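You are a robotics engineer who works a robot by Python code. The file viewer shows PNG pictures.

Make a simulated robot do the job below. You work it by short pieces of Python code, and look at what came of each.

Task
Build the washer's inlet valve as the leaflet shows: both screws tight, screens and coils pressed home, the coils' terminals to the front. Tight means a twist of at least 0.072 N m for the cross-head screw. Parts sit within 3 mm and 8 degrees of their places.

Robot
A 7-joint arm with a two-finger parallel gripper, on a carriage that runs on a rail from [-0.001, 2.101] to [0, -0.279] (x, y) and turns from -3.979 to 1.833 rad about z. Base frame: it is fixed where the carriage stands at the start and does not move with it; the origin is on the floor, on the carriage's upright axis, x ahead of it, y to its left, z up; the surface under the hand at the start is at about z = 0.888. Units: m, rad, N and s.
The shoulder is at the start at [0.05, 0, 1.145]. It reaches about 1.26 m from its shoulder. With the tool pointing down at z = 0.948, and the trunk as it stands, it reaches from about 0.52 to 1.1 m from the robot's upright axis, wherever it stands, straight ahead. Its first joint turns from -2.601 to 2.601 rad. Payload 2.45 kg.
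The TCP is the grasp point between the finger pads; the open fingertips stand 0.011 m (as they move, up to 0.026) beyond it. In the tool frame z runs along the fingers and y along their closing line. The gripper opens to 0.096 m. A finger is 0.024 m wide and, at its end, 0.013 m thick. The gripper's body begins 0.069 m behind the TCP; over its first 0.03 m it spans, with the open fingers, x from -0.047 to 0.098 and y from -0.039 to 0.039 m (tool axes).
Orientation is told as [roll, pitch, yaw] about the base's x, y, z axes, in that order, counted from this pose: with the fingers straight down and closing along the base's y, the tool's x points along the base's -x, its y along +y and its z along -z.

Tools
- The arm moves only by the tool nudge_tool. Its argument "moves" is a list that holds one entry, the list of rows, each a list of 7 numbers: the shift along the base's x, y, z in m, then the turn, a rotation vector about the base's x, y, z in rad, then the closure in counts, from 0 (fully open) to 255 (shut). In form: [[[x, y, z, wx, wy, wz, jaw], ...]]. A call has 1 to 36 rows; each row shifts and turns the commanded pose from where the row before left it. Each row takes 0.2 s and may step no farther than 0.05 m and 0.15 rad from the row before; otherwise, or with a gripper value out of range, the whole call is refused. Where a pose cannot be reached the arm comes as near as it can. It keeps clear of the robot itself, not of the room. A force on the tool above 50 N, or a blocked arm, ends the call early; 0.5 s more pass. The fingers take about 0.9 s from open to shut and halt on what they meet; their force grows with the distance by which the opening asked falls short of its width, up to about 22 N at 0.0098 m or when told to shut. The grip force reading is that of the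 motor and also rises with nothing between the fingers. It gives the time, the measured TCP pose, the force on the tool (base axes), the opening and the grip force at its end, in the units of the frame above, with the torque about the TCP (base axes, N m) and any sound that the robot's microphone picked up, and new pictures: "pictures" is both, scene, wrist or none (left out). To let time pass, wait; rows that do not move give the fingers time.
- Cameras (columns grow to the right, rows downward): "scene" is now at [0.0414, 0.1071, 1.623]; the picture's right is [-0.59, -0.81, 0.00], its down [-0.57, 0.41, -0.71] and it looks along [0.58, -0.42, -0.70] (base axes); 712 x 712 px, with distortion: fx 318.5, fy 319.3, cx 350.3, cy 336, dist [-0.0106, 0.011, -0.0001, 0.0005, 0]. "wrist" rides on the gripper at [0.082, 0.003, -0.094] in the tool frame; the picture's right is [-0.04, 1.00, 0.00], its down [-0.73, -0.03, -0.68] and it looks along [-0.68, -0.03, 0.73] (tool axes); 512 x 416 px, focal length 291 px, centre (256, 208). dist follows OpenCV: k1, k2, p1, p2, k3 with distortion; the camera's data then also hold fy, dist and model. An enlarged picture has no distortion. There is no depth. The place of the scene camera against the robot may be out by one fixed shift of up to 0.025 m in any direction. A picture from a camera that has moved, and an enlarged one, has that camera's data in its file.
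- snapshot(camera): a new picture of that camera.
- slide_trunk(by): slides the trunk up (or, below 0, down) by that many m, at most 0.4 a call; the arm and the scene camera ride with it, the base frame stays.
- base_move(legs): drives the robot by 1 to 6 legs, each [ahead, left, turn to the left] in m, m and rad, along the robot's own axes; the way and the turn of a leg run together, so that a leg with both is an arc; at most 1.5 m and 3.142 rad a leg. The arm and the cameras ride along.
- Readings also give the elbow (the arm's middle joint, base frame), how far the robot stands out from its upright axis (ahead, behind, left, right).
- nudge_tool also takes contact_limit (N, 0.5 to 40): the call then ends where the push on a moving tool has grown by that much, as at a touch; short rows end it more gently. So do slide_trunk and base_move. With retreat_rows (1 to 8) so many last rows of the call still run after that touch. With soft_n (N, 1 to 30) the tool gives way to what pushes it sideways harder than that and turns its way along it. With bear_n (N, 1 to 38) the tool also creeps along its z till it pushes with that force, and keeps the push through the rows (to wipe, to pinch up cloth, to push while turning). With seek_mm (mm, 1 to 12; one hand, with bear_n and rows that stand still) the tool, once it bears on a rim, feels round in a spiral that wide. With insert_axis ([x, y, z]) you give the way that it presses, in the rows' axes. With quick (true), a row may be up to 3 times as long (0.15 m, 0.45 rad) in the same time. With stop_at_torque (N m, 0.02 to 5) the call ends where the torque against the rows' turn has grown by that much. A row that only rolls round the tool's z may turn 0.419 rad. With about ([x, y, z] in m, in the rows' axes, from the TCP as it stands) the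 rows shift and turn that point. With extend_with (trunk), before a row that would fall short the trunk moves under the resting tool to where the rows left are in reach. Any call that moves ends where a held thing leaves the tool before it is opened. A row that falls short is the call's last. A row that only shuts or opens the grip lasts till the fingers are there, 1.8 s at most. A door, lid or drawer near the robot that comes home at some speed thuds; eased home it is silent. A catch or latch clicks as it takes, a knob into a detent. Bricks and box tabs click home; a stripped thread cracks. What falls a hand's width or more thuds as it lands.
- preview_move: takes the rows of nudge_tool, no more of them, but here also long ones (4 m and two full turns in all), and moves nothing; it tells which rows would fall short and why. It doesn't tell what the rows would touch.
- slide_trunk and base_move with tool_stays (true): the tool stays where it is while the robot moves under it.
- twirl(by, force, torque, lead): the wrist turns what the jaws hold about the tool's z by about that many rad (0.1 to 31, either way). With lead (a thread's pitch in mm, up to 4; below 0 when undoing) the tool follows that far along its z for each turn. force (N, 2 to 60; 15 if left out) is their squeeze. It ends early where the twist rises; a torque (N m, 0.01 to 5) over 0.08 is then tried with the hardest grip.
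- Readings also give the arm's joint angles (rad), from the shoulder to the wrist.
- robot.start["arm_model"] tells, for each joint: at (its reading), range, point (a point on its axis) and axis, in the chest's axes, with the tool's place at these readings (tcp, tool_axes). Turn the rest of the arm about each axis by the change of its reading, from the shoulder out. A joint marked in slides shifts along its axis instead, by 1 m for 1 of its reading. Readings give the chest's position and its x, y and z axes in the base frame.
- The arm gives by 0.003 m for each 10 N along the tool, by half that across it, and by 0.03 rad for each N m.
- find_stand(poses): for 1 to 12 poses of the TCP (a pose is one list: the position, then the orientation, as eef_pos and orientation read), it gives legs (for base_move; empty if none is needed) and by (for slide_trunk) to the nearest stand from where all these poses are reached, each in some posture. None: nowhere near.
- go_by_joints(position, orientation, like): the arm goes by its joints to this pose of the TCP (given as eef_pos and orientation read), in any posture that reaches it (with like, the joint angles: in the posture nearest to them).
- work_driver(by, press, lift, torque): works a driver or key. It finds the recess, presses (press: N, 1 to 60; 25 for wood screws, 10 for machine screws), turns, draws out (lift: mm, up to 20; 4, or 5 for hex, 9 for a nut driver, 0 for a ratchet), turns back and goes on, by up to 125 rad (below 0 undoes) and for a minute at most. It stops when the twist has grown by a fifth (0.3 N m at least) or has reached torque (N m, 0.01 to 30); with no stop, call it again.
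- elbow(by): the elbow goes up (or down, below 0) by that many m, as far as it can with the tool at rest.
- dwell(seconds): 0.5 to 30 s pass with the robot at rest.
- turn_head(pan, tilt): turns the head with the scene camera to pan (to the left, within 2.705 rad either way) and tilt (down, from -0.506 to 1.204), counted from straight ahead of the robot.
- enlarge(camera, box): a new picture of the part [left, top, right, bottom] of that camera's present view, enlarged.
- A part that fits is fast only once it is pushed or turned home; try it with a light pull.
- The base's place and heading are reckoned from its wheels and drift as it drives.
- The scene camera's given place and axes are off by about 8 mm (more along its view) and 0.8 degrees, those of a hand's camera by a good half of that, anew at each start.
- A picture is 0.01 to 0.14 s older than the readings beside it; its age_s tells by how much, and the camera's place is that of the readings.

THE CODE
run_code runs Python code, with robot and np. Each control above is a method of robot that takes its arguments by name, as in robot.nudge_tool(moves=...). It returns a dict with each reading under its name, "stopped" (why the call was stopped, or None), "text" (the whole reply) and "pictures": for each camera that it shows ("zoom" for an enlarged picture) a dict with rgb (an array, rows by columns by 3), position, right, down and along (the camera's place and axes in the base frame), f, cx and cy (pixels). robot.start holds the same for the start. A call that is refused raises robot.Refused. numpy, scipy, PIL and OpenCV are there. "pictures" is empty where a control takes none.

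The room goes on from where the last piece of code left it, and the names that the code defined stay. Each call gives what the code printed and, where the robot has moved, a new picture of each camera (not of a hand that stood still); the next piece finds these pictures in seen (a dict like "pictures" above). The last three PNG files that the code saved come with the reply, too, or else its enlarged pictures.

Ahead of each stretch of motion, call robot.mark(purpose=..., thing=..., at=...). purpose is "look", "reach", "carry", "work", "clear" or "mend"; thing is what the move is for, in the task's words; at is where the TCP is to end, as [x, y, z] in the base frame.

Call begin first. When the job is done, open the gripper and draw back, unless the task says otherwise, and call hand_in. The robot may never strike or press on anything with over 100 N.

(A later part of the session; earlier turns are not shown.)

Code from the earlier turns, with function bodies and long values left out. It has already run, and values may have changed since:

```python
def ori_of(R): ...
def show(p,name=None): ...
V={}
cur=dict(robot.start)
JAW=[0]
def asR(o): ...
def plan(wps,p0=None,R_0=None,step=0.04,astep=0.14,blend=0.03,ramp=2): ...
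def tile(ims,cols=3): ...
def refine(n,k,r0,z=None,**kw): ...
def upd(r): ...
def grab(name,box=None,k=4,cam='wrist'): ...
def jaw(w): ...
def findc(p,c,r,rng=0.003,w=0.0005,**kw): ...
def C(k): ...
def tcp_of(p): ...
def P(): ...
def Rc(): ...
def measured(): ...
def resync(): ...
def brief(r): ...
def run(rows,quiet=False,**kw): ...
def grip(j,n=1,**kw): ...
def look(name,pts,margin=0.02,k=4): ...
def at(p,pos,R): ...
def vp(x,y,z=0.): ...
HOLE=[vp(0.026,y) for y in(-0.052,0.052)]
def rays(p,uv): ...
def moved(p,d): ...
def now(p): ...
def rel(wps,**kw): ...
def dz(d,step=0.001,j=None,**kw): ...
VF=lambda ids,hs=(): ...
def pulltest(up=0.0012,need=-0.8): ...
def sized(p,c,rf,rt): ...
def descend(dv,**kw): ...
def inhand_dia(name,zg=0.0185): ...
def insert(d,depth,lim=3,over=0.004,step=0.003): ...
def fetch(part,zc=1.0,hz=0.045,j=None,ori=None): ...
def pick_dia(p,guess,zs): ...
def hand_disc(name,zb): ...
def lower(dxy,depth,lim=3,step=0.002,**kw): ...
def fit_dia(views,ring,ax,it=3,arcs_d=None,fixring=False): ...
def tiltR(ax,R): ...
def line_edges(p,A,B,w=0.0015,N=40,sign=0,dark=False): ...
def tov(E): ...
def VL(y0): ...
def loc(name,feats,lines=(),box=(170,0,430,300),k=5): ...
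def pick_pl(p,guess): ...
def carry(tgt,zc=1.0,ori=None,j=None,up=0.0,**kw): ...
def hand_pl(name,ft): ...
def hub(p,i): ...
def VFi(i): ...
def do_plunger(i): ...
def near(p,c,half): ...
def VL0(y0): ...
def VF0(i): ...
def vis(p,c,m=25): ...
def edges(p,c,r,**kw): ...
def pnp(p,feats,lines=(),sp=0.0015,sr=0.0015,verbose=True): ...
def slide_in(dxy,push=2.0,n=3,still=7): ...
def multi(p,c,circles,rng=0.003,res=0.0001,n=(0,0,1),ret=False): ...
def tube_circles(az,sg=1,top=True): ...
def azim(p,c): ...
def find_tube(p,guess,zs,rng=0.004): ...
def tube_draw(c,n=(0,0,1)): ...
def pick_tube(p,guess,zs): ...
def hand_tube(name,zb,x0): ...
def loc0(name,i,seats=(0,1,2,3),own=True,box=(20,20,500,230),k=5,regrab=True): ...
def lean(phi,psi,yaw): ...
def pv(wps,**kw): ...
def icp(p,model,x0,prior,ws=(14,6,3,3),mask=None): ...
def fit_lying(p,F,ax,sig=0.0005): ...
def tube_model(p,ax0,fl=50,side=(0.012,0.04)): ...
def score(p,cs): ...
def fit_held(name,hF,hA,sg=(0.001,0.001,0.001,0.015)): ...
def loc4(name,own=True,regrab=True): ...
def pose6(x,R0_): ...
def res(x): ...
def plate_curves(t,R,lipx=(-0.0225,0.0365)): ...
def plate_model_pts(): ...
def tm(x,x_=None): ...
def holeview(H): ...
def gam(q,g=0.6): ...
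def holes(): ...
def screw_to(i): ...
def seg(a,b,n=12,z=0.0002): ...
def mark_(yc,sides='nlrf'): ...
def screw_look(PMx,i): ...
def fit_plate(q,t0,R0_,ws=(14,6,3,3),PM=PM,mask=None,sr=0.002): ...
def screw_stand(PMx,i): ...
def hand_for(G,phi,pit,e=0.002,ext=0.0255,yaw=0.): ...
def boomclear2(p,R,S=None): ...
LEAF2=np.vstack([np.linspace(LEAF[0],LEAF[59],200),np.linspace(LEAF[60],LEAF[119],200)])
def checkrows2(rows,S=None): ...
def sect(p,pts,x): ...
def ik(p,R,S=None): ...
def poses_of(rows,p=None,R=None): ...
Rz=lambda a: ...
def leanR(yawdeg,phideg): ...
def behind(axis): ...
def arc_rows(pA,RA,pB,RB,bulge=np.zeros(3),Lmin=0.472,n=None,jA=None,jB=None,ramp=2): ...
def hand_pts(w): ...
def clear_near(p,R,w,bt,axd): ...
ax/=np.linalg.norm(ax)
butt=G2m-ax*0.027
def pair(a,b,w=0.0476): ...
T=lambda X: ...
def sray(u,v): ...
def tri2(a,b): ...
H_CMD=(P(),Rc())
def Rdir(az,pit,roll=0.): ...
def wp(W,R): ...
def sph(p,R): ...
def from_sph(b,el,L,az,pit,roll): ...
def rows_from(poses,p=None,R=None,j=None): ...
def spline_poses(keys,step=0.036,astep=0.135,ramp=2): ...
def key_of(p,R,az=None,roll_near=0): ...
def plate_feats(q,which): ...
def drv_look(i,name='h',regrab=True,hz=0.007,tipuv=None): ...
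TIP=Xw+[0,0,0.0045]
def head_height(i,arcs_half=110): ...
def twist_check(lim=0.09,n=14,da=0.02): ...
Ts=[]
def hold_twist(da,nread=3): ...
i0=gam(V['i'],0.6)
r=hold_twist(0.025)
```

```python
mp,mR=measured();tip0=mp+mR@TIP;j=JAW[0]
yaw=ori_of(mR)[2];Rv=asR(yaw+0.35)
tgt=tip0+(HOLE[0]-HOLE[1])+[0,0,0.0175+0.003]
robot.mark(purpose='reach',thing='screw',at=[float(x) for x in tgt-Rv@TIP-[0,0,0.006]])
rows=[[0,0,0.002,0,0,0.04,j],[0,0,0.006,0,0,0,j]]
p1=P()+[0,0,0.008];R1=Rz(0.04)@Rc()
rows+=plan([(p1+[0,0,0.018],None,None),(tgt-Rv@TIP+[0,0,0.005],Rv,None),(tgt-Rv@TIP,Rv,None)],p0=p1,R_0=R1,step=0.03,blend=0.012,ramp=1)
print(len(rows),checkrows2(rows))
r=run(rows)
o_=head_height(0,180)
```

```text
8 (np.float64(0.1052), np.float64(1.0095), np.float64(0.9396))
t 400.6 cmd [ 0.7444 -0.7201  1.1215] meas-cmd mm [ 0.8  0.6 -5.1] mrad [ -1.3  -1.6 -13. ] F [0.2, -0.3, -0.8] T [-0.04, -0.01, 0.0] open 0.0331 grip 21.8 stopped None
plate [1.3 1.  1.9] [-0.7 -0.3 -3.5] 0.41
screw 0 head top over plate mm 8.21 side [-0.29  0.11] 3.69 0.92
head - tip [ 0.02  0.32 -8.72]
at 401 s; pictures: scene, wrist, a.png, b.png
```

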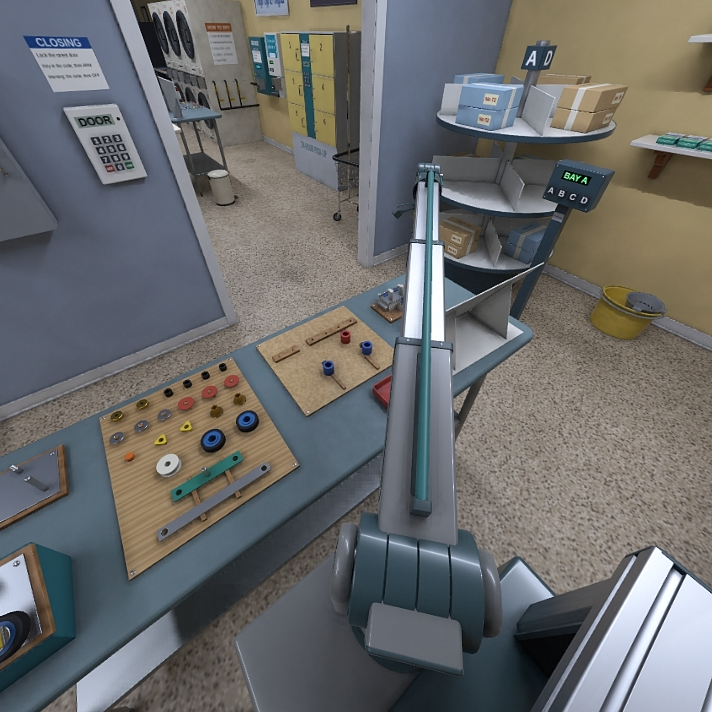

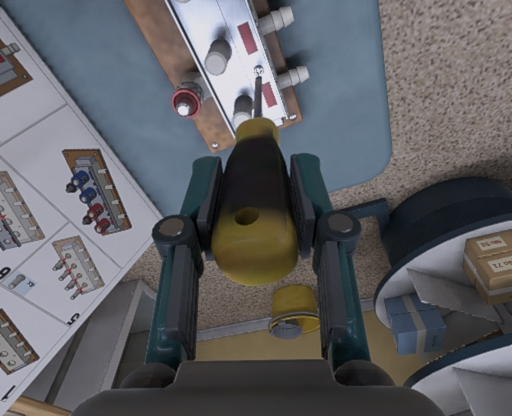

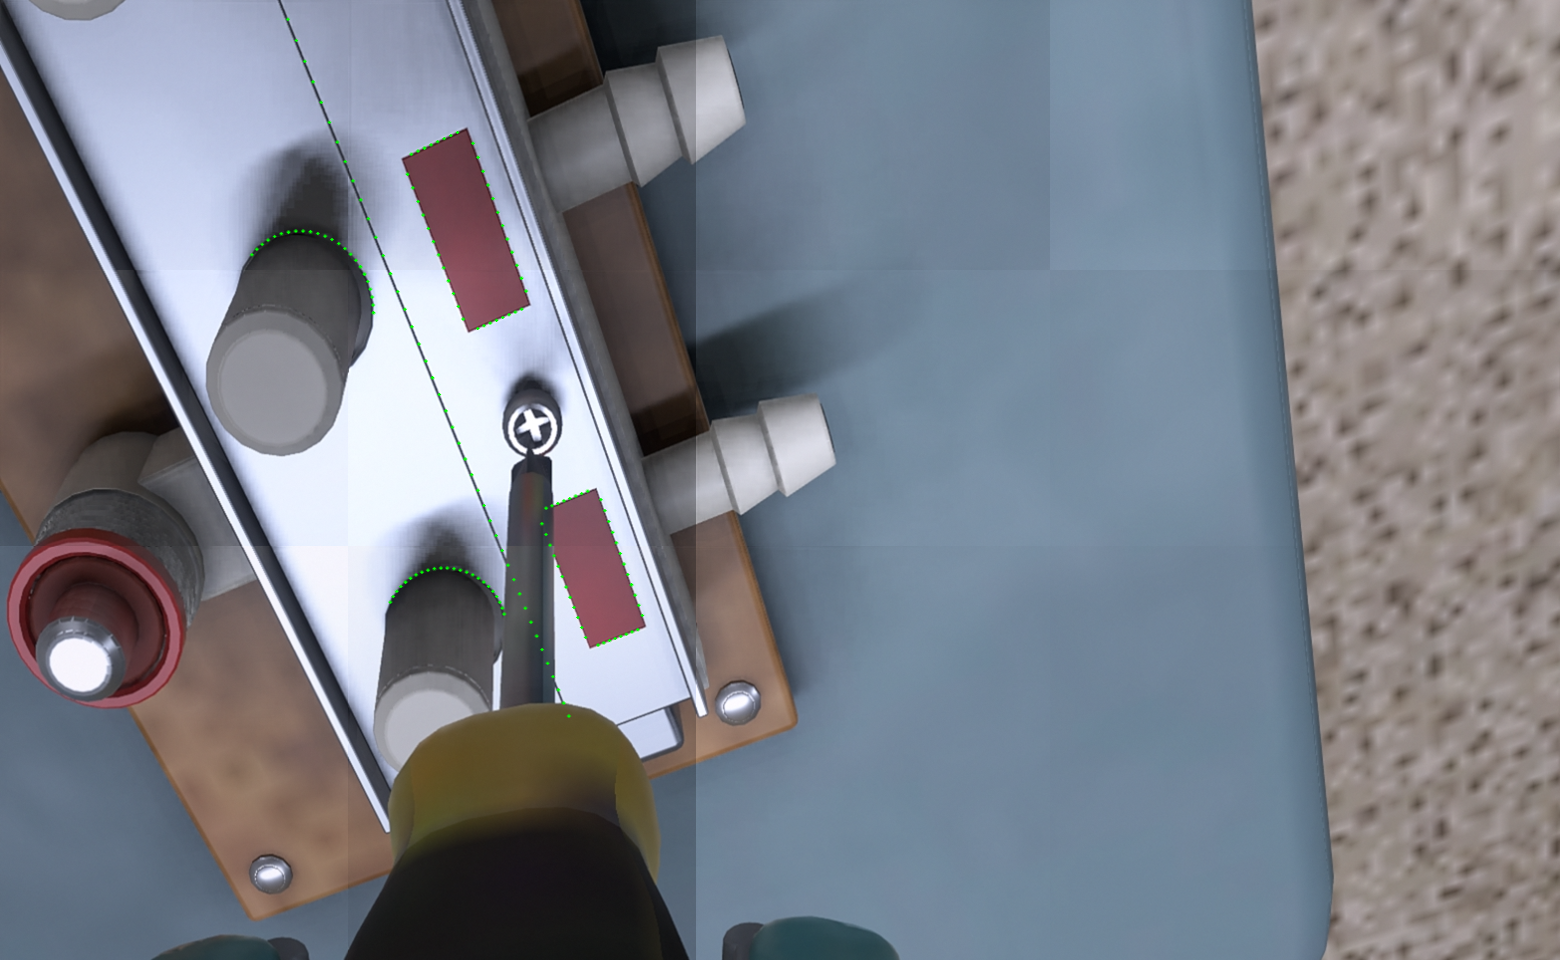

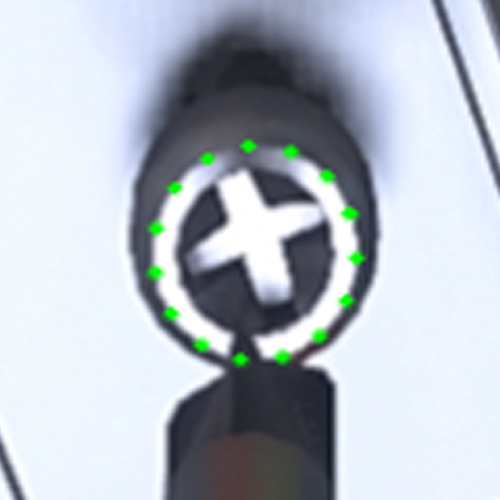

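```python
resync()
robot.mark(purpose='work',thing='screw',at=[float(x) for x in P()-[0,0,0.014]])
r=run([[0,0.0002,-0.0033,0,0,0,JAW[0]]])
r=upd(robot.work_driver(by=40,press=10,lift=4,torque=0.1));resync()
print(r['text'])
o_=head_height(0)
```

```text
t 401.2 cmd [ 0.7452 -0.7193  1.1132] meas-cmd mm [ 0.2 -0.9  0.6] mrad [-1.   1.   0.4] F [-1.1, -0.2, -0.1] T [0.0, -0.03, -0.01] open 0.0331 grip 21.8 stopped None
time_s: 459.7
eef_pos: [0.7465, -0.7204, 1.1076]
orientation: [-0.009, 0.005, 3.082]
force: [-1.0, 1.2, -1.1]
wrist_torque: [-0.01, -0.01, 0.0]
opening: 0.0331
finger_force: 21.9
joint angles: [0.805, 1.691, 0.274, 0.274, 0.009, -1.693, 2.396]
elbow: [0.6752, -0.6516, 1.3143]
trunk travel left (down, up): [-0.708, 0.002]
robot x, y, heading: [-0.0004, 0.0008, 0.001]
stands out: [0.854, 0.219, 2.311, 0.775]
chest position: [-0.0001, -0.0002, 1.202]
chest axes: [[1.0, 0.0, -0.0001], [0.0, 1.0, 0.0001], [0.0001, -0.0001, 1.0]]
head pan, tilt: [-0.628, 0.778]
turned: 2.81
plate [-0.3  1.   3.4] [ 0.6 -0.6 -1.4] 0.44
screw 0 head top over plate mm 7.6 side [-0.02 -0.16] 3.65 0.84
head - tip [-0.11  0.56  0.62]
at 460 s; pictures: scene, wrist, a.png, b.png
```

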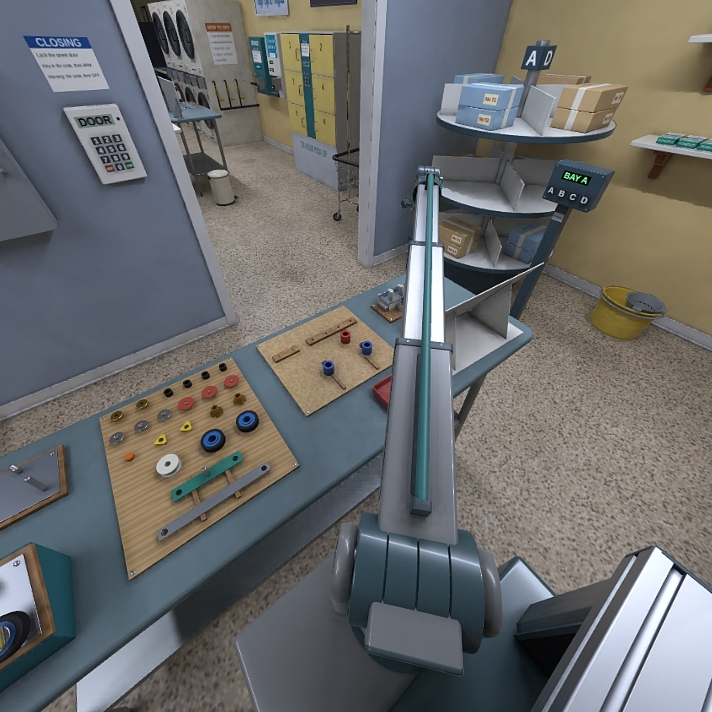

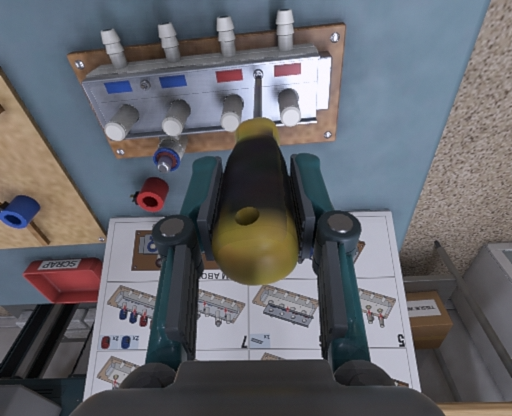

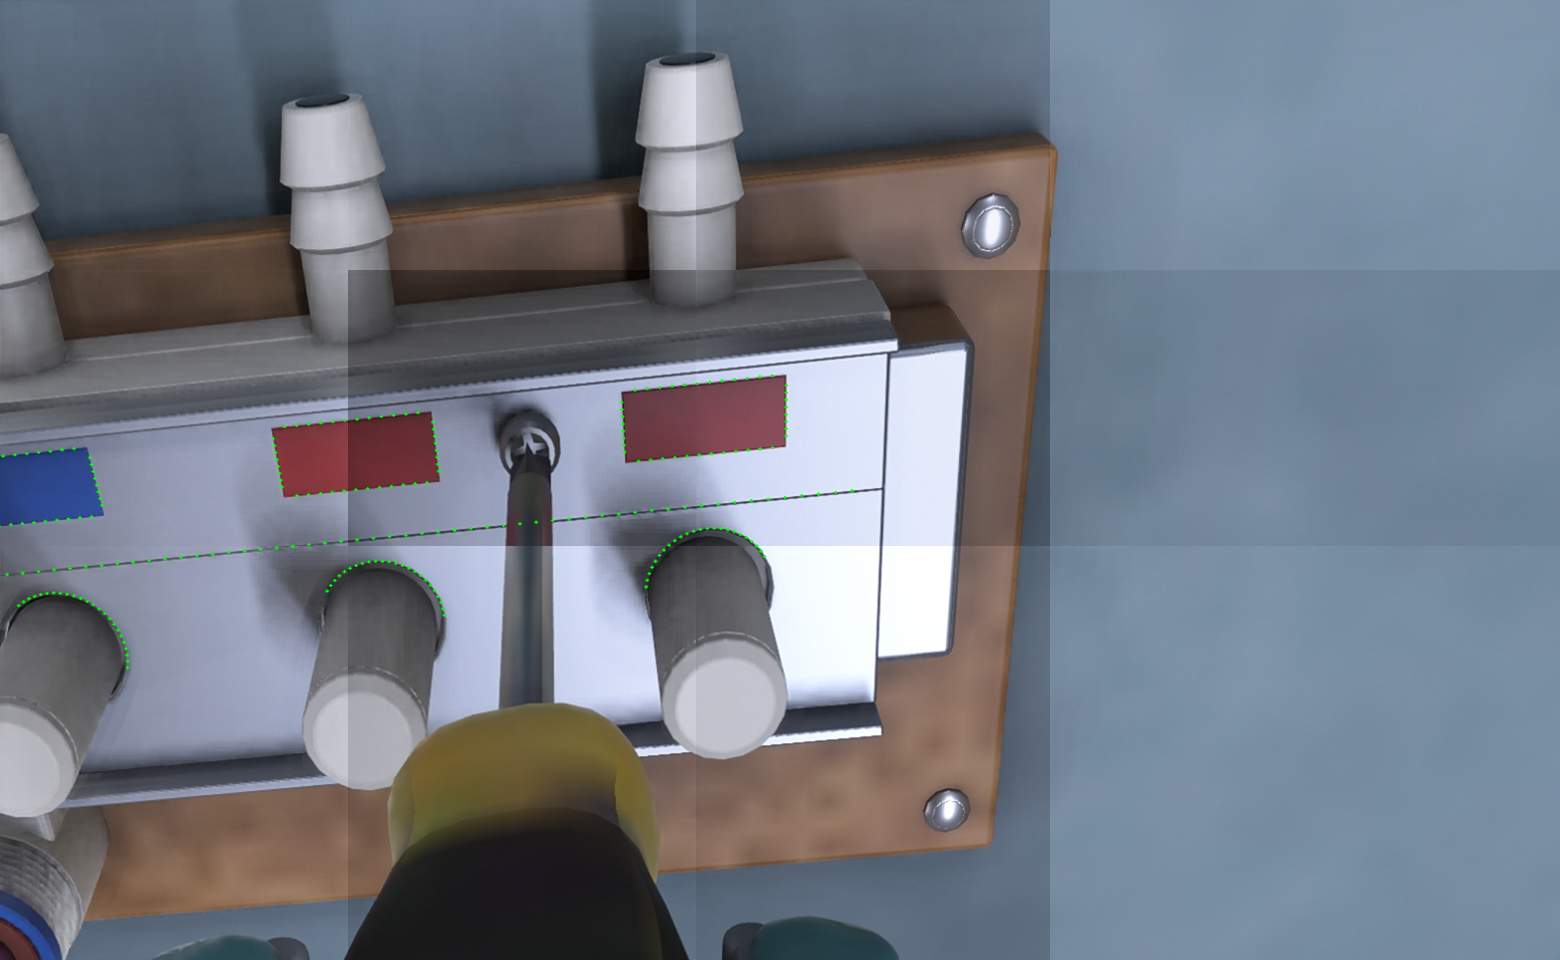

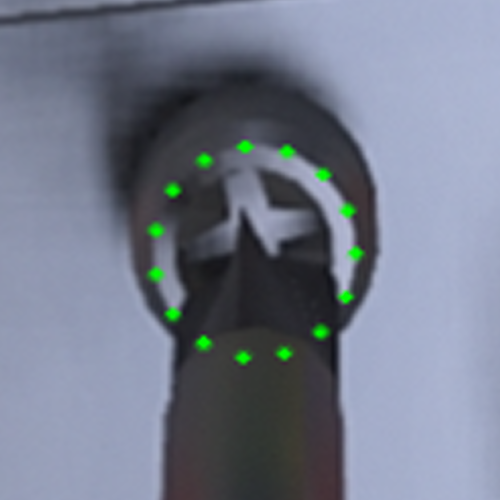

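```python
r=upd(robot.work_driver(by=40,press=10,lift=4,torque=0.1));resync()
print(r['text'])
o_=head_height(0)
```

```text
time_s: 507.1
eef_pos: [0.7456, -0.72, 1.106]
orientation: [-0.01, 0.003, -2.857]
force: [-0.7, -0.4, -1.1]
wrist_torque: [-0.02, -0.01, -0.02]
opening: 0.0331
finger_force: 22.2
joint angles: [0.805, 1.689, 0.276, 0.276, 0.007, -1.696, 2.056]
elbow: [0.6756, -0.6489, 1.3113]
trunk travel left (down, up): [-0.708, 0.002]
robot x, y, heading: [-0.0004, 0.0008, 0.001]
stands out: [0.853, 0.218, 2.311, 0.776]
chest position: [-0.0002, -0.0001, 1.202]
chest axes: [[1.0, 0.0, 0.0], [0.0, 1.0, 0.0], [0.0, 0.0, 1.0]]
head pan, tilt: [-0.628, 0.778]
turned: 17.436
plate [-0.6  1.5  2.9] [  0.8 -14.3  -1.5] 0.3
screw 0 head top over plate mm 5.34 side [ 0.01 -0.03] 3.62 0.73
head - tip [-0.15  0.43  0.42]
at 507 s; pictures: scene, wrist, a.png, b.png
```

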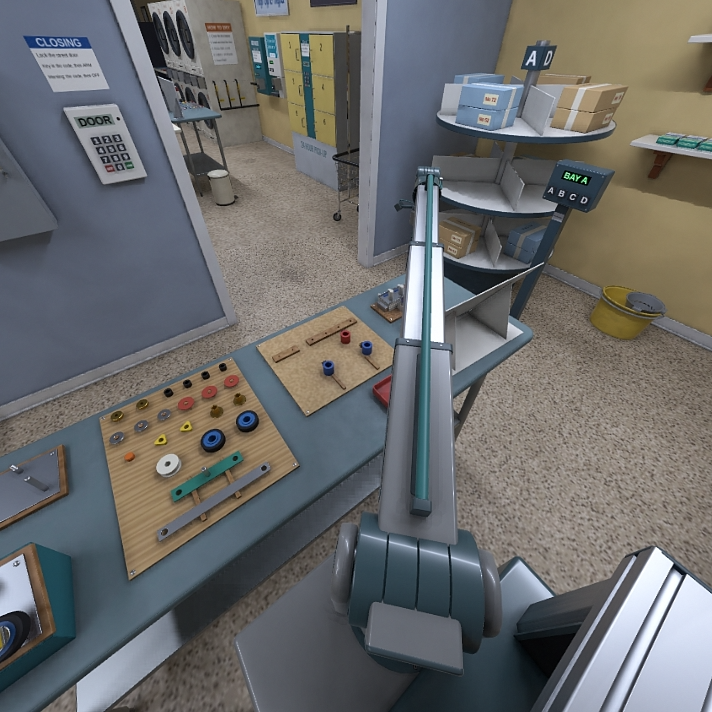

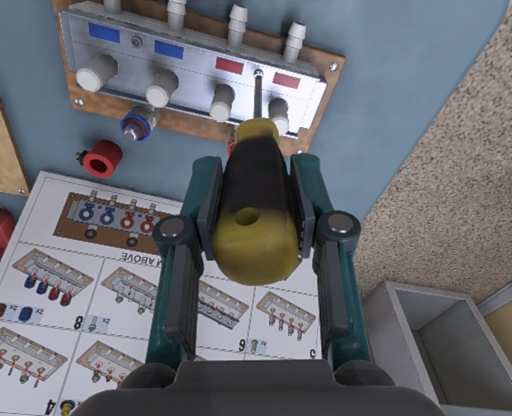

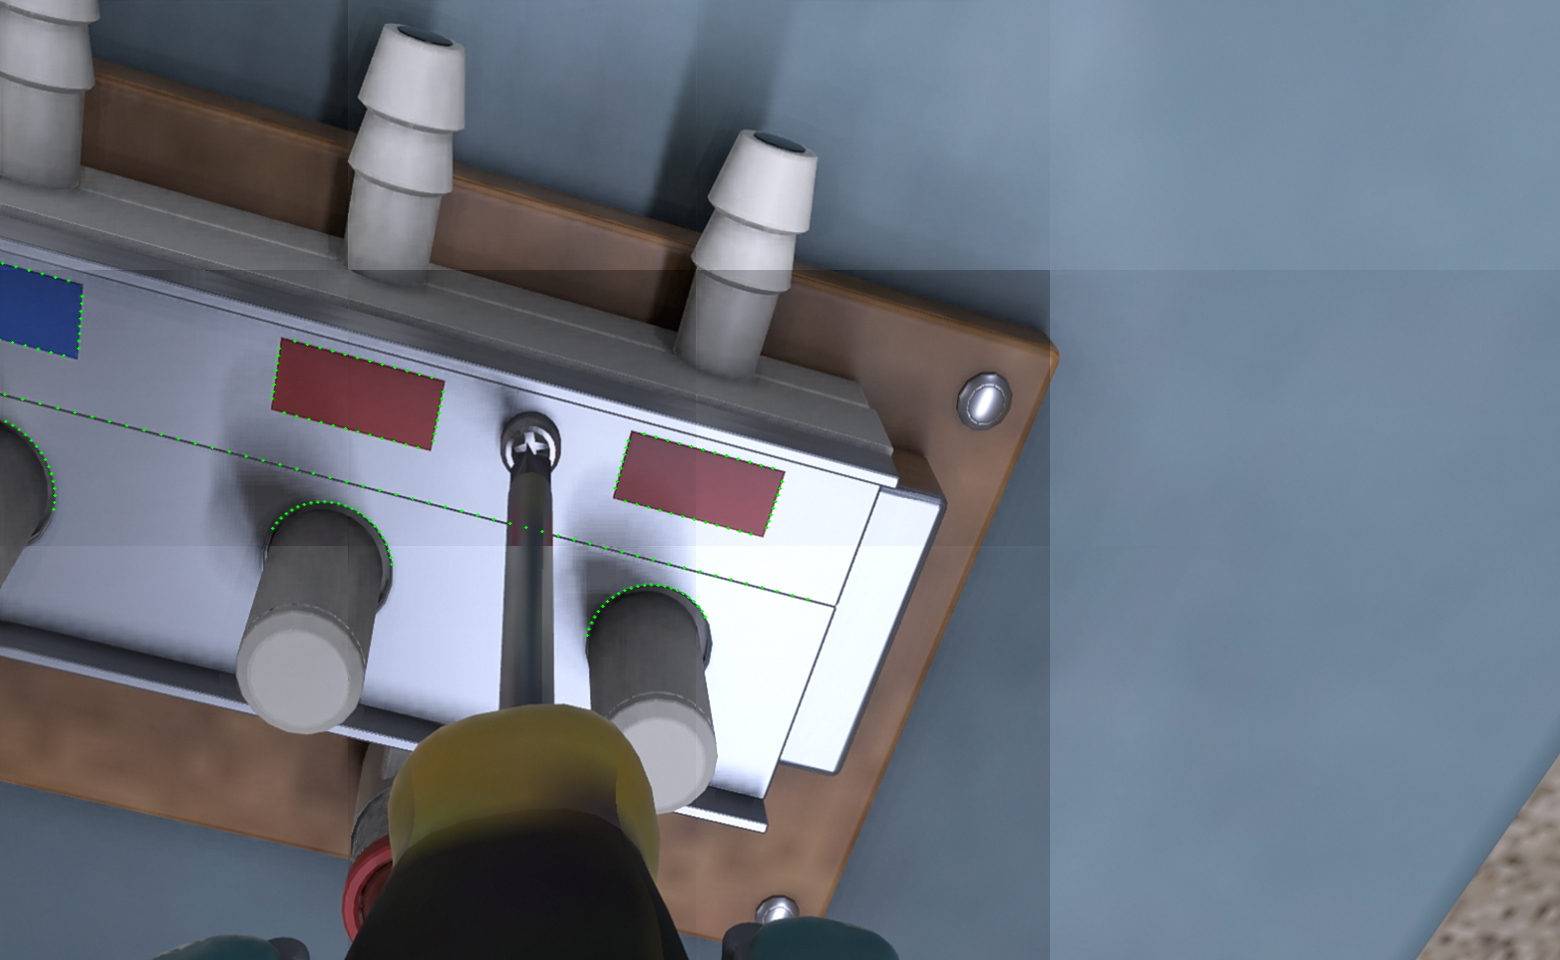

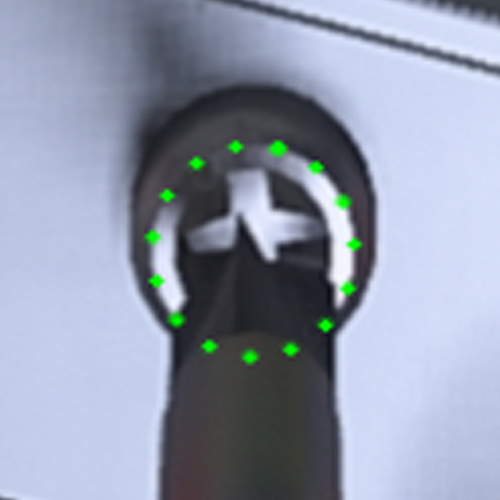

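```python
r=upd(robot.work_driver(by=20,press=10,lift=4,torque=0.1));resync()
print(r['text'])
o_=head_height(0)
```

```text
time_s: 513.4
eef_pos: [0.7453, -0.7206, 1.1008]
orientation: [-0.008, -0.001, -0.513]
force: [0.1, 0.8, 1.9]
wrist_torque: [0.06, 0.06, -0.19]
opening: 0.0331
finger_force: 21.6
joint angles: [0.801, 1.684, 0.274, 0.274, -0.007, -1.682, -0.29]
elbow: [0.6776, -0.6461, 1.308]
trunk travel left (down, up): [-0.708, 0.002]
robot x, y, heading: [-0.0004, 0.0008, 0.001]
stands out: [0.799, 0.218, 2.311, 0.772]
chest position: [-0.0003, -0.0001, 1.2018]
chest axes: [[1.0, -0.0001, 0.0001], [0.0001, 1.0, 0.0], [-0.0001, 0.0, 1.0]]
head pan, tilt: [-0.628, 0.778]
turned: 0.454
stopped: the twist has grown
plate [0.3 1.3 3.5] [-0.4 -0.2 -2.7] 0.36
screw 0 head top over plate mm 3.44 side [-0.16 -0.25] 3.64 0.91
head - tip [ 0.22 -0.63  3.64]
at 513 s; pictures: scene, wrist, a.png, b.png
```

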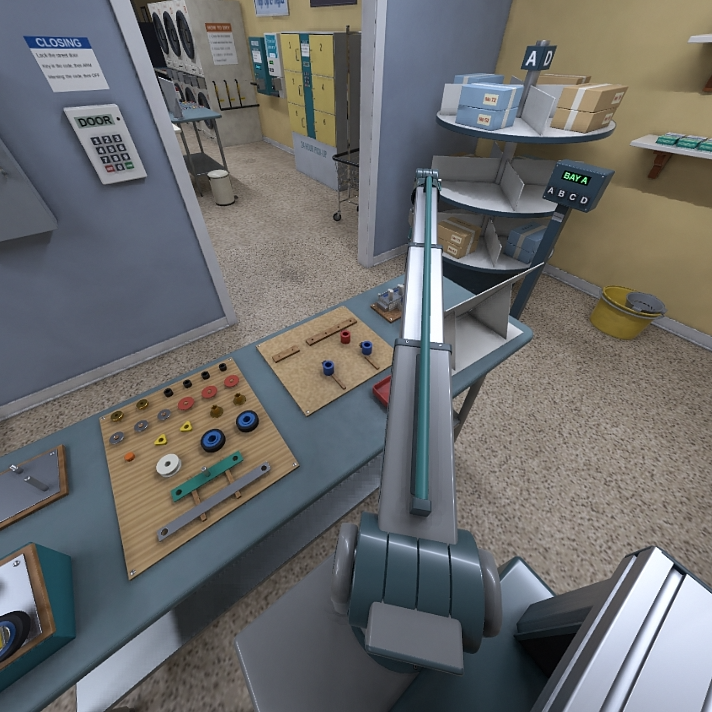

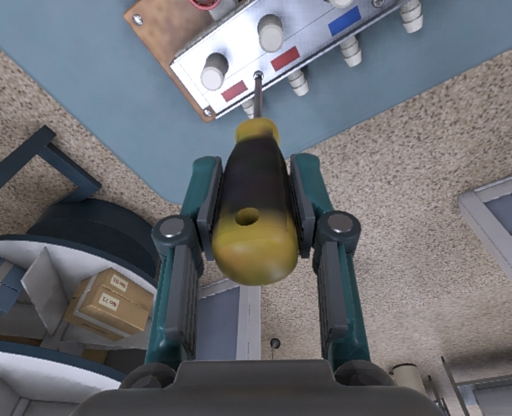

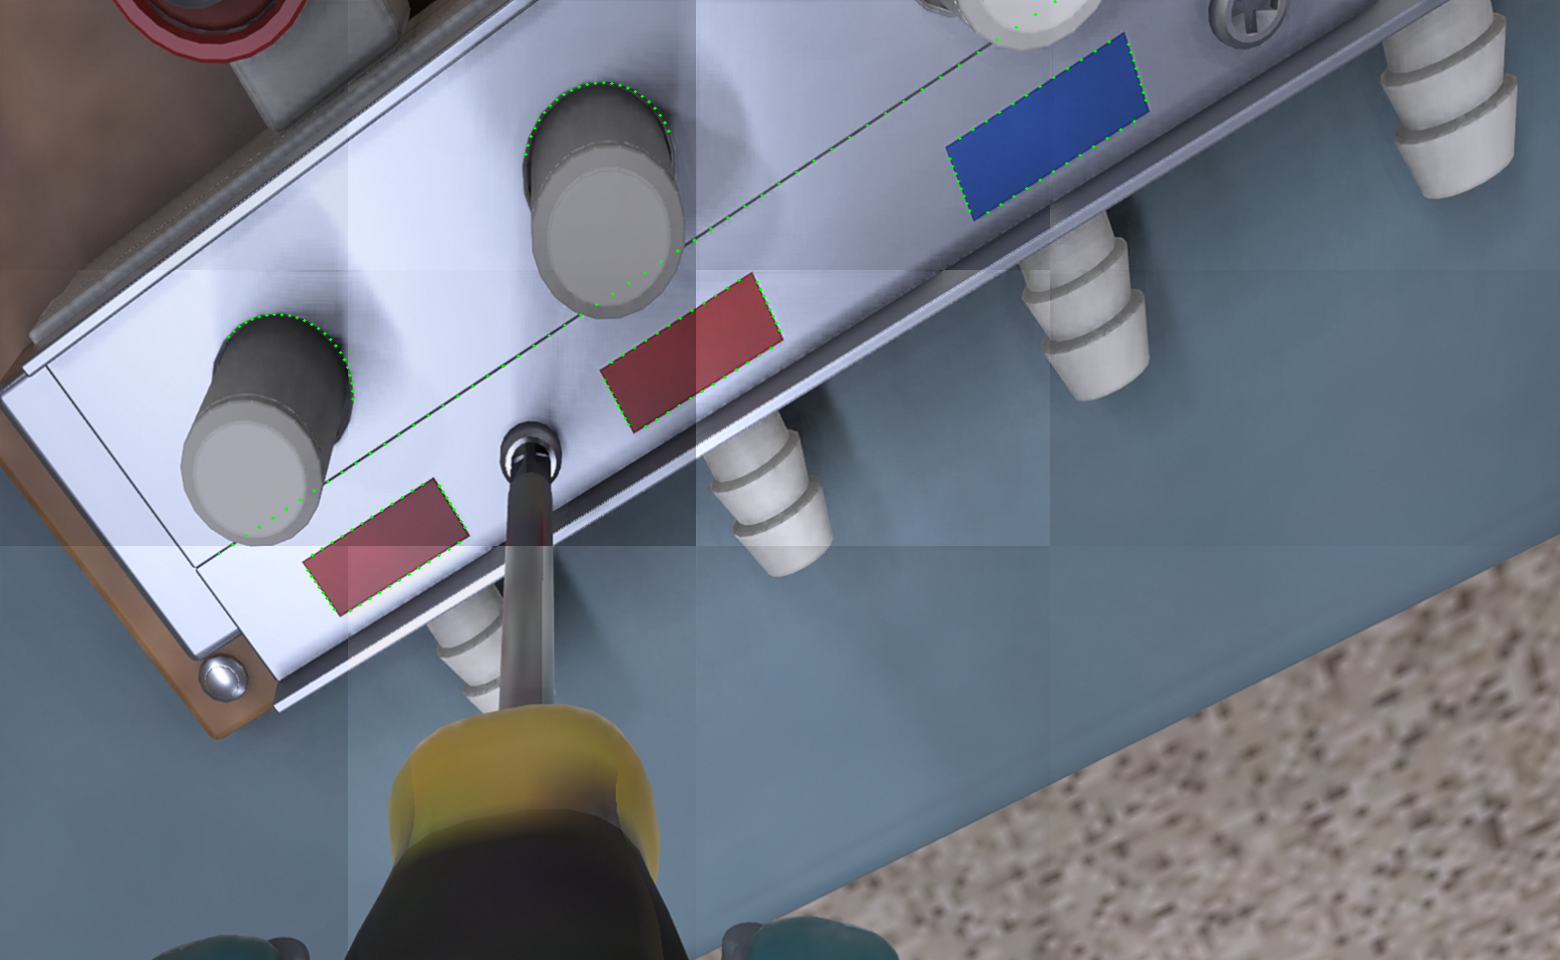

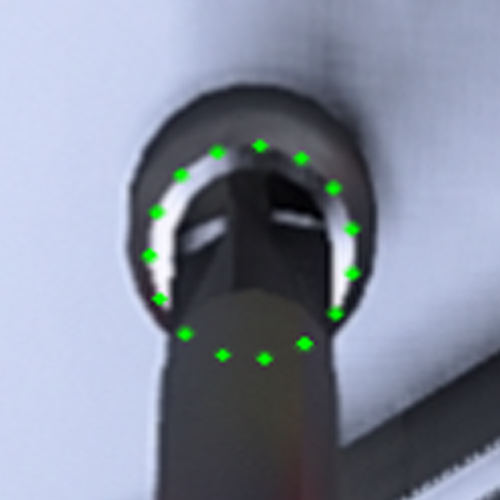

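```python
grab('i',[245,62,273,88],25);i0=gam(V['i'],0.6)
mp,mR=measured();j=JAW[0];y0=cur['joint angles'][6]
r=upd(robot.nudge_tool(moves=[[[0,0,0,0,0,-0.045,j]]*2],bear_n=10,about=[float(x) for x in mR@TIP]));resync()
print('roll',r['joint angles'][6]-y0,r['force'],r['wrist_torque'],r['eef_pos'])
grab('i',[245,62,273,88],25);i1=gam(V['i'],0.6)
r=twist_check(0.085,n=16,da=0.02)
grab('i',[245,62,273,88],25);show(tile([i0,i1,gam(V['i'],0.6)],2),'b.png')
```

```text
roll 0.07399999999999998 [-1.1, 0.8, 7.7] [0.07, 0.05, 0.01] [0.7458, -0.7208, 1.1008]
roll 0.113 F [-0.6, 0.6, 2.0] T [0.09, 0.08, 0.01] pos [0.7458, -0.7203, 1.1008] stopped stopped in row 11: the torque grew by the amount asked; the commanded pose is now the measured one
at 517 s; pictures: scene, wrist, b.png
```

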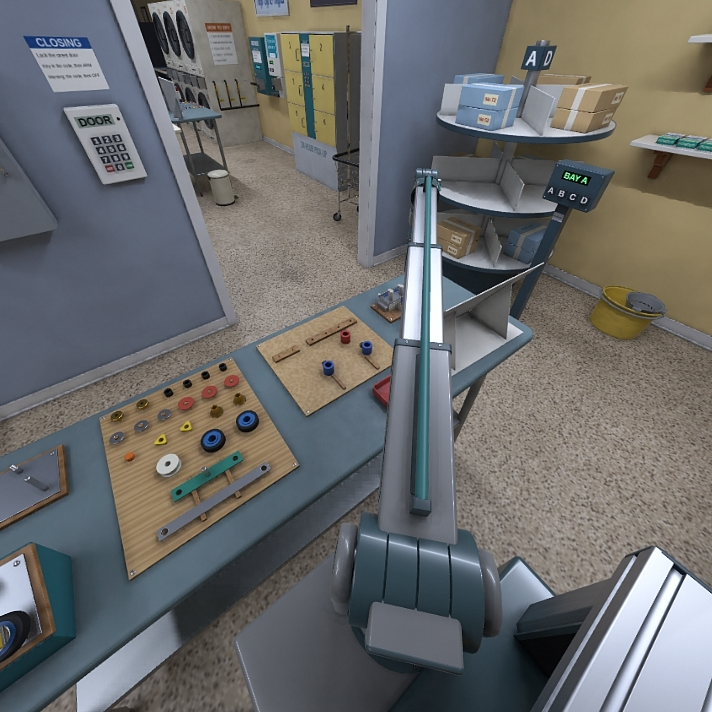

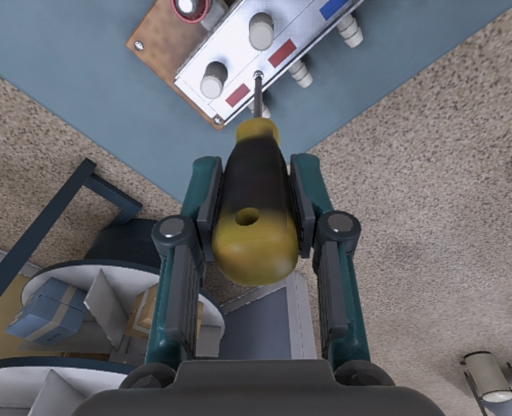

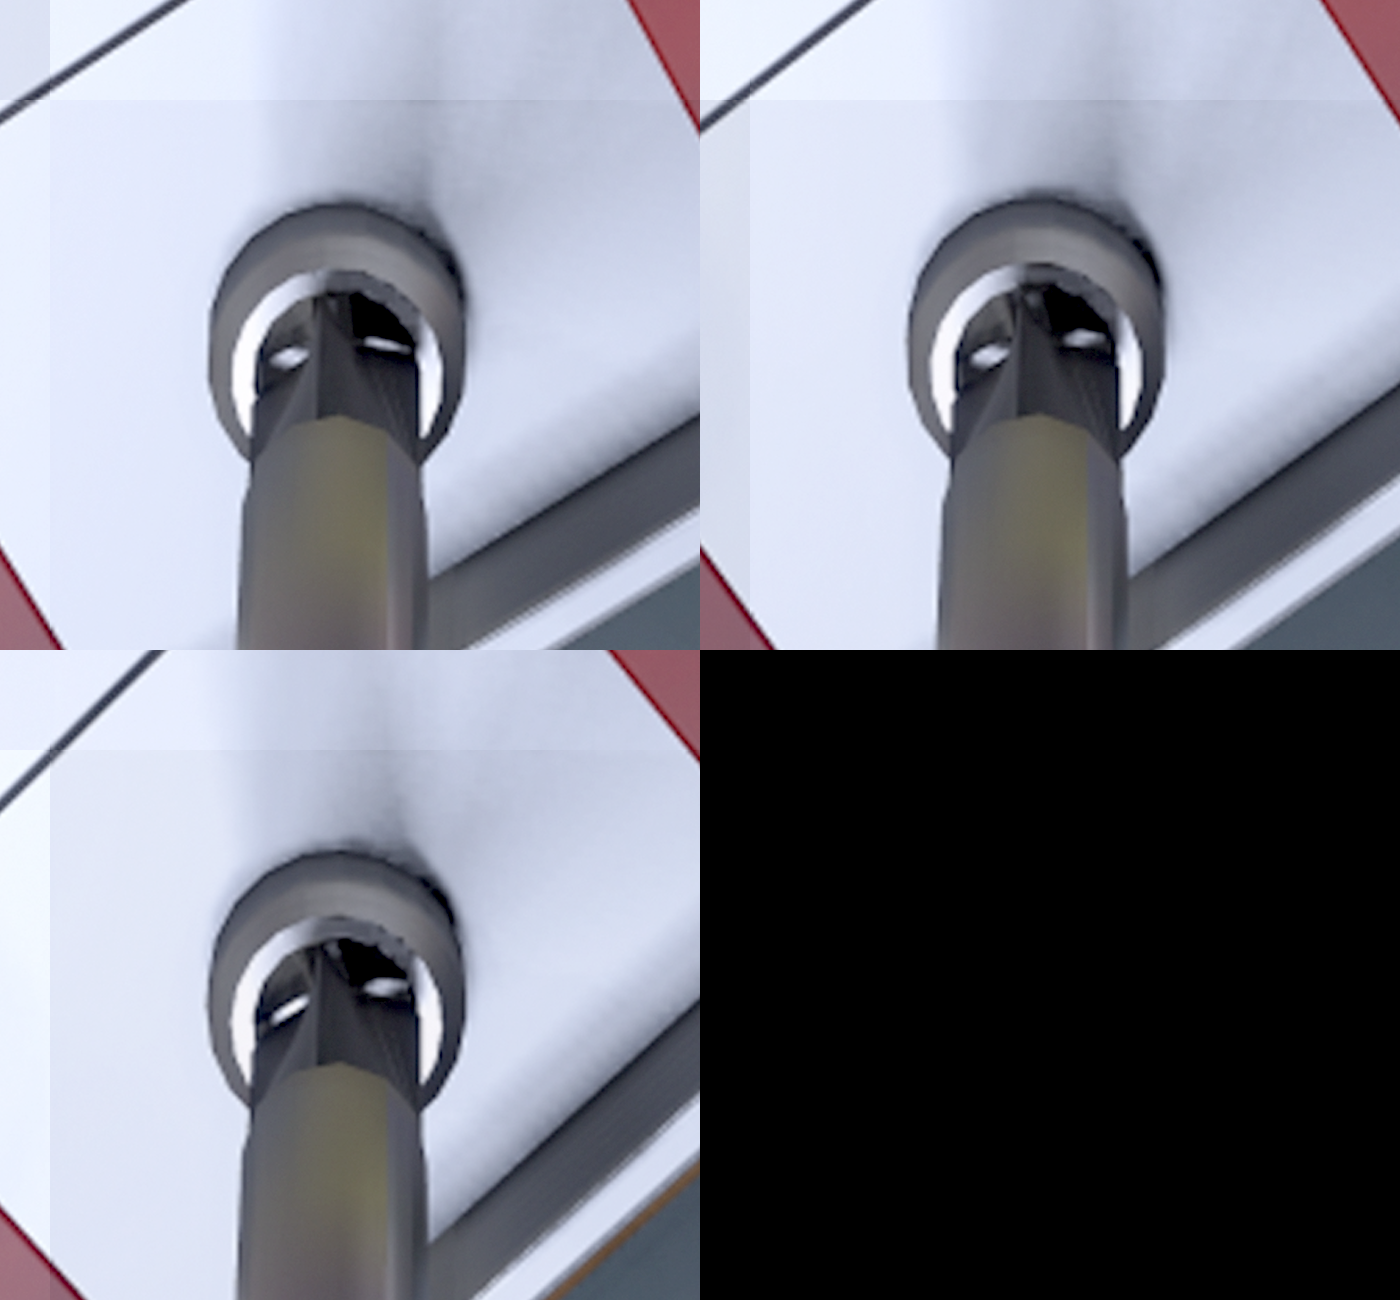

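```python
r=hold_twist(0.025)
```

```text
roll 0.023 F [-0.31, 0.05, 9.64] Tz [0.19 0.12 0.15 0.11] [0.05  0.103 0.142] pos [0.7477, -0.7206, 1.1004]
at 520 s; pictures: scene, wrist
```

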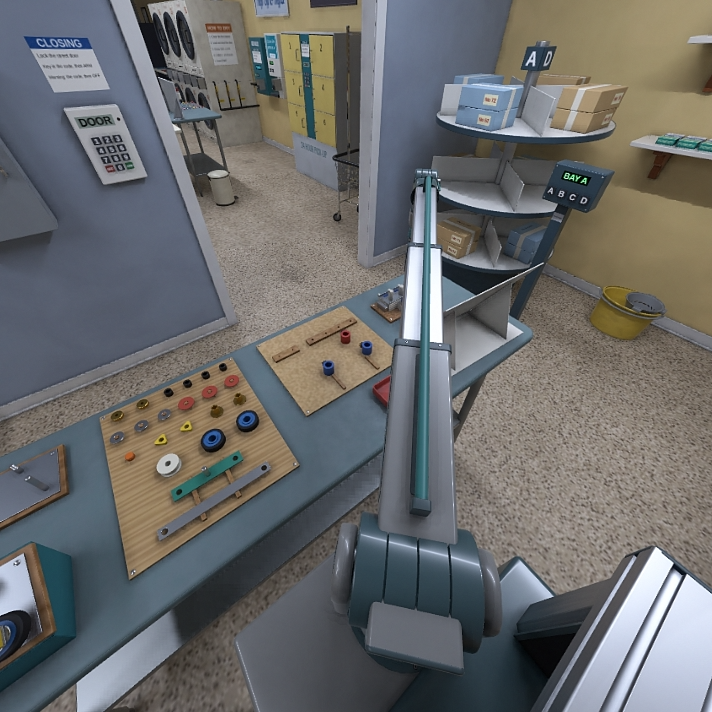

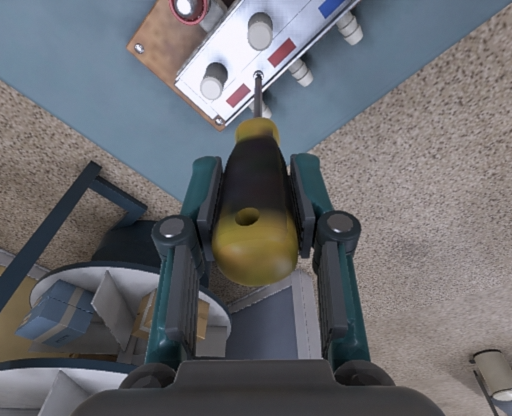

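```python
pH2,RH2=H_CMD
kS=key_of(P()+[0,0,0.008],Rz(0.04)@Rc(),az=0,roll_near=-140);kS2=key_of(P()+[0,0.002,0.06],Rz(0.04)@Rc(),az=0,roll_near=-140)
kF=key_of(pH2+[0,0,0.007],RH2);kF1=key_of(pH2+[-0.002,-0.003,0.022],RH2);print(np.round(kS,1),np.round(kF,1))
keysB=[kS,kS2,[43,12,880,4,84,-125],[41,14,690,12,70,-95],[51,6,500,28,44,-45],[66,-8,474,36,22,-12],[78,-27,471,37,7,0],kF1,kF]
poses=spline_poses(keysB);poses[-1]=(pH2+[0,0,0.007],RH2);j=JAW[0]
rows=[[0,0,0.002,0,0,0.04,j],[0,0,0.006,0,0,0,j]]+rows_from(poses,P()+[0,0,0.008],Rz(0.04)@Rc());print(len(rows),checkrows2(rows))
for (p_,R_),r_ in zip(poses_of(rows),rows):
    j_,W=ik(p_,R_);print(j_.round(0),'tcp',p_.round(3),'tip',(p_+R_@TIP).round(3),'leaf',round(np.linalg.norm(LEAF2-W,axis=1).min(),3),(np.array(clear_near(p_,R_,0.033,butt,ax))[1:]*1e3).round(0),round(np.linalg.norm(r_[:3]),3),round(np.linalg.norm(r_[3:6]),3))
print(robot.preview_move(moves=[rows[:36]])['text'])
```

```text
[  45.8    6.9 1010.1    0.    89.2 -141.2] [ 77.4 -37.1 473.8  33.3   3.5   0. ]
31 (np.float64(0.094), np.float64(1.0159), np.float64(0.4675))
[  46.    7. 1009.   -1.  -97.   -7.] tcp [ 0.747 -0.72   1.102] tip [ 0.748 -0.721  0.929] leaf 0.408 [195. 427.] 0.002 0.04
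[  46.    7. 1010.   -1.  -97.   -7.] tcp [ 0.747 -0.72   1.108] tip [ 0.748 -0.721  0.935] leaf 0.411 [201. 430.] 0.006 0.0
[  46.    8. 1013.    1.  -97.   -7.] tcp [ 0.753 -0.719  1.12 ] tip [ 0.758 -0.718  0.947] leaf 0.417 [213. 439.] 0.013 0.025
[  46.    9. 1016.    1.  -98.   -7.] tcp [ 0.753 -0.718  1.144] tip [ 0.758 -0.717  0.971] leaf 0.428 [237. 449.] 0.024 0.0
[  45.   11. 1003.    1. -100.   -5.] tcp [ 0.748 -0.702  1.171] tip [ 0.753 -0.7    0.998] leaf 0.436 [263. 449.] 0.032 0.02
[ 45.  11. 969.   2. -99.  -2.] tcp [ 0.736 -0.668  1.173] tip [ 0.746 -0.666  1.001] leaf 0.422 [266. 425.] 0.036 0.055
[ 44.  11. 934.   3. -99.   2.] tcp [ 0.724 -0.634  1.172] tip [ 0.737 -0.632  1.   ] leaf 0.406 [264. 396.] 0.036 0.059
[ 43.  12. 898.   4. -98.   7.] tcp [ 0.71  -0.601  1.171] tip [ 0.728 -0.599  0.998] leaf 0.388 [261. 368.] 0.036 0.064
[ 43.  12. 861.   5. -97.  11.] tcp [ 0.695 -0.568  1.171] tip [ 0.718 -0.565  0.999] leaf 0.369 [260. 343.] 0.036 0.071
[ 42.  13. 824.   7. -97.  16.] tcp [ 0.68  -0.535  1.171] tip [ 0.71  -0.532  1.   ] leaf 0.35 [259. 320.] 0.036 0.079
[ 42.  13. 786.   9. -95.  21.] tcp [ 0.666 -0.502  1.171] tip [ 0.703 -0.497  1.002] leaf 0.331 [258. 301.] 0.036 0.086
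[ 41.  14. 747.  11. -94.  26.] tcp [ 0.651 -0.47   1.17 ] tip [ 0.697 -0.462  1.004] leaf 0.31 [256. 284.] 0.036 0.096
[ 41.  14. 708.  14. -92.  32.] tcp [ 0.635 -0.437  1.168] tip [ 0.691 -0.427  1.004] leaf 0.288 [253. 270.] 0.036 0.108
[ 41.  14. 667.  18. -90.  37.] tcp [ 0.618 -0.407  1.162] tip [ 0.684 -0.392  1.003] leaf 0.264 [246. 256.] 0.036 0.124
[ 42.  13. 626.  22. -89.  42.] tcp [ 0.595 -0.382  1.15 ] tip [ 0.671 -0.361  0.996] leaf 0.234 [232. 236.] 0.036 0.131
[ 44.  12. 586.  27. -87.  46.] tcp [ 0.57  -0.36   1.137] tip [ 0.656 -0.332  0.989] leaf 0.204 [218. 211.] 0.035 0.135
[ 46.  10. 552.  32. -86.  50.] tcp [ 0.546 -0.342  1.125] tip [ 0.64  -0.305  0.984] leaf 0.178 [204. 190.] 0.033 0.135
[ 48.   9. 524.  38. -86.  53.] tcp [ 0.524 -0.326  1.114] tip [ 0.626 -0.281  0.982] leaf 0.159 [194. 173.] 0.029 0.135
[ 50.   7. 505.  43. -86.  56.] tcp [ 0.507 -0.315  1.107] tip [ 0.616 -0.262  0.984] leaf 0.146 [187. 161.] 0.022 0.135
[ 52.   5. 495.  48. -87.  59.] tcp [ 0.493 -0.311  1.101] tip [ 0.609 -0.249  0.988] leaf 0.133 [182. 155.] 0.015 0.135
[ 55.   3. 488.  53. -89.  61.] tcp [ 0.477 -0.309  1.094] tip [ 0.597 -0.239  0.991] leaf 0.124 [177. 148.] 0.018 0.135
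[ 58.  -0. 482.  57. -91.  63.] tcp [ 0.458 -0.309  1.086] tip [ 0.582 -0.231  0.993] leaf 0.121 [171. 141.] 0.022 0.135
[ 62.  -3. 477.  62. -94.  65.] tcp [ 0.435 -0.31   1.074] tip [ 0.562 -0.224  0.993] leaf 0.131 [163. 133.] 0.026 0.135
[ 65.  -7. 474.  66. -97.  66.] tcp [ 0.408 -0.31   1.059] tip [ 0.539 -0.218  0.991] leaf 0.153 [151. 121.] 0.031 0.135
[  69.  -12.  473.   69. -101.   66.] tcp [ 0.379 -0.311  1.039] tip [ 0.513 -0.215  0.985] leaf 0.189 [130. 105.] 0.036 0.118
[  73.  -16.  473.   70. -104.   64.] tcp [ 0.35  -0.308  1.017] tip [ 0.486 -0.21   0.974] leaf 0.228 [108.  87.] 0.036 0.092
[  76.  -21.  472.   71. -107.   62.] tcp [ 0.325 -0.3    0.993] tip [ 0.462 -0.199  0.961] leaf 0.268 [81. 66.] 0.036 0.079
[  78.  -26.  471.   72. -109.   59.] tcp [ 0.31  -0.283  0.966] tip [ 0.449 -0.181  0.943] leaf 0.303 [54. 41.] 0.036 0.063
[  78.  -32.  468.   74. -106.   54.] tcp [ 0.311 -0.263  0.936] tip [ 0.455 -0.167  0.922] leaf 0.333 [29. 15.] 0.036 0.068
[  78.  -36.  468.   74. -105.   51.] tcp [ 0.312 -0.251  0.916] tip [ 0.458 -0.158  0.904] leaf 0.351 [21. 20.] 0.024 0.026
[  77.  -37.  474.   74. -104.   50.] tcp [ 0.314 -0.249  0.904] tip [ 0.46  -0.156  0.893] leaf 0.355 [ 9. 20.] 0.012 0.0
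every row is in reach
at 520 s; pictures: scene, wrist
```

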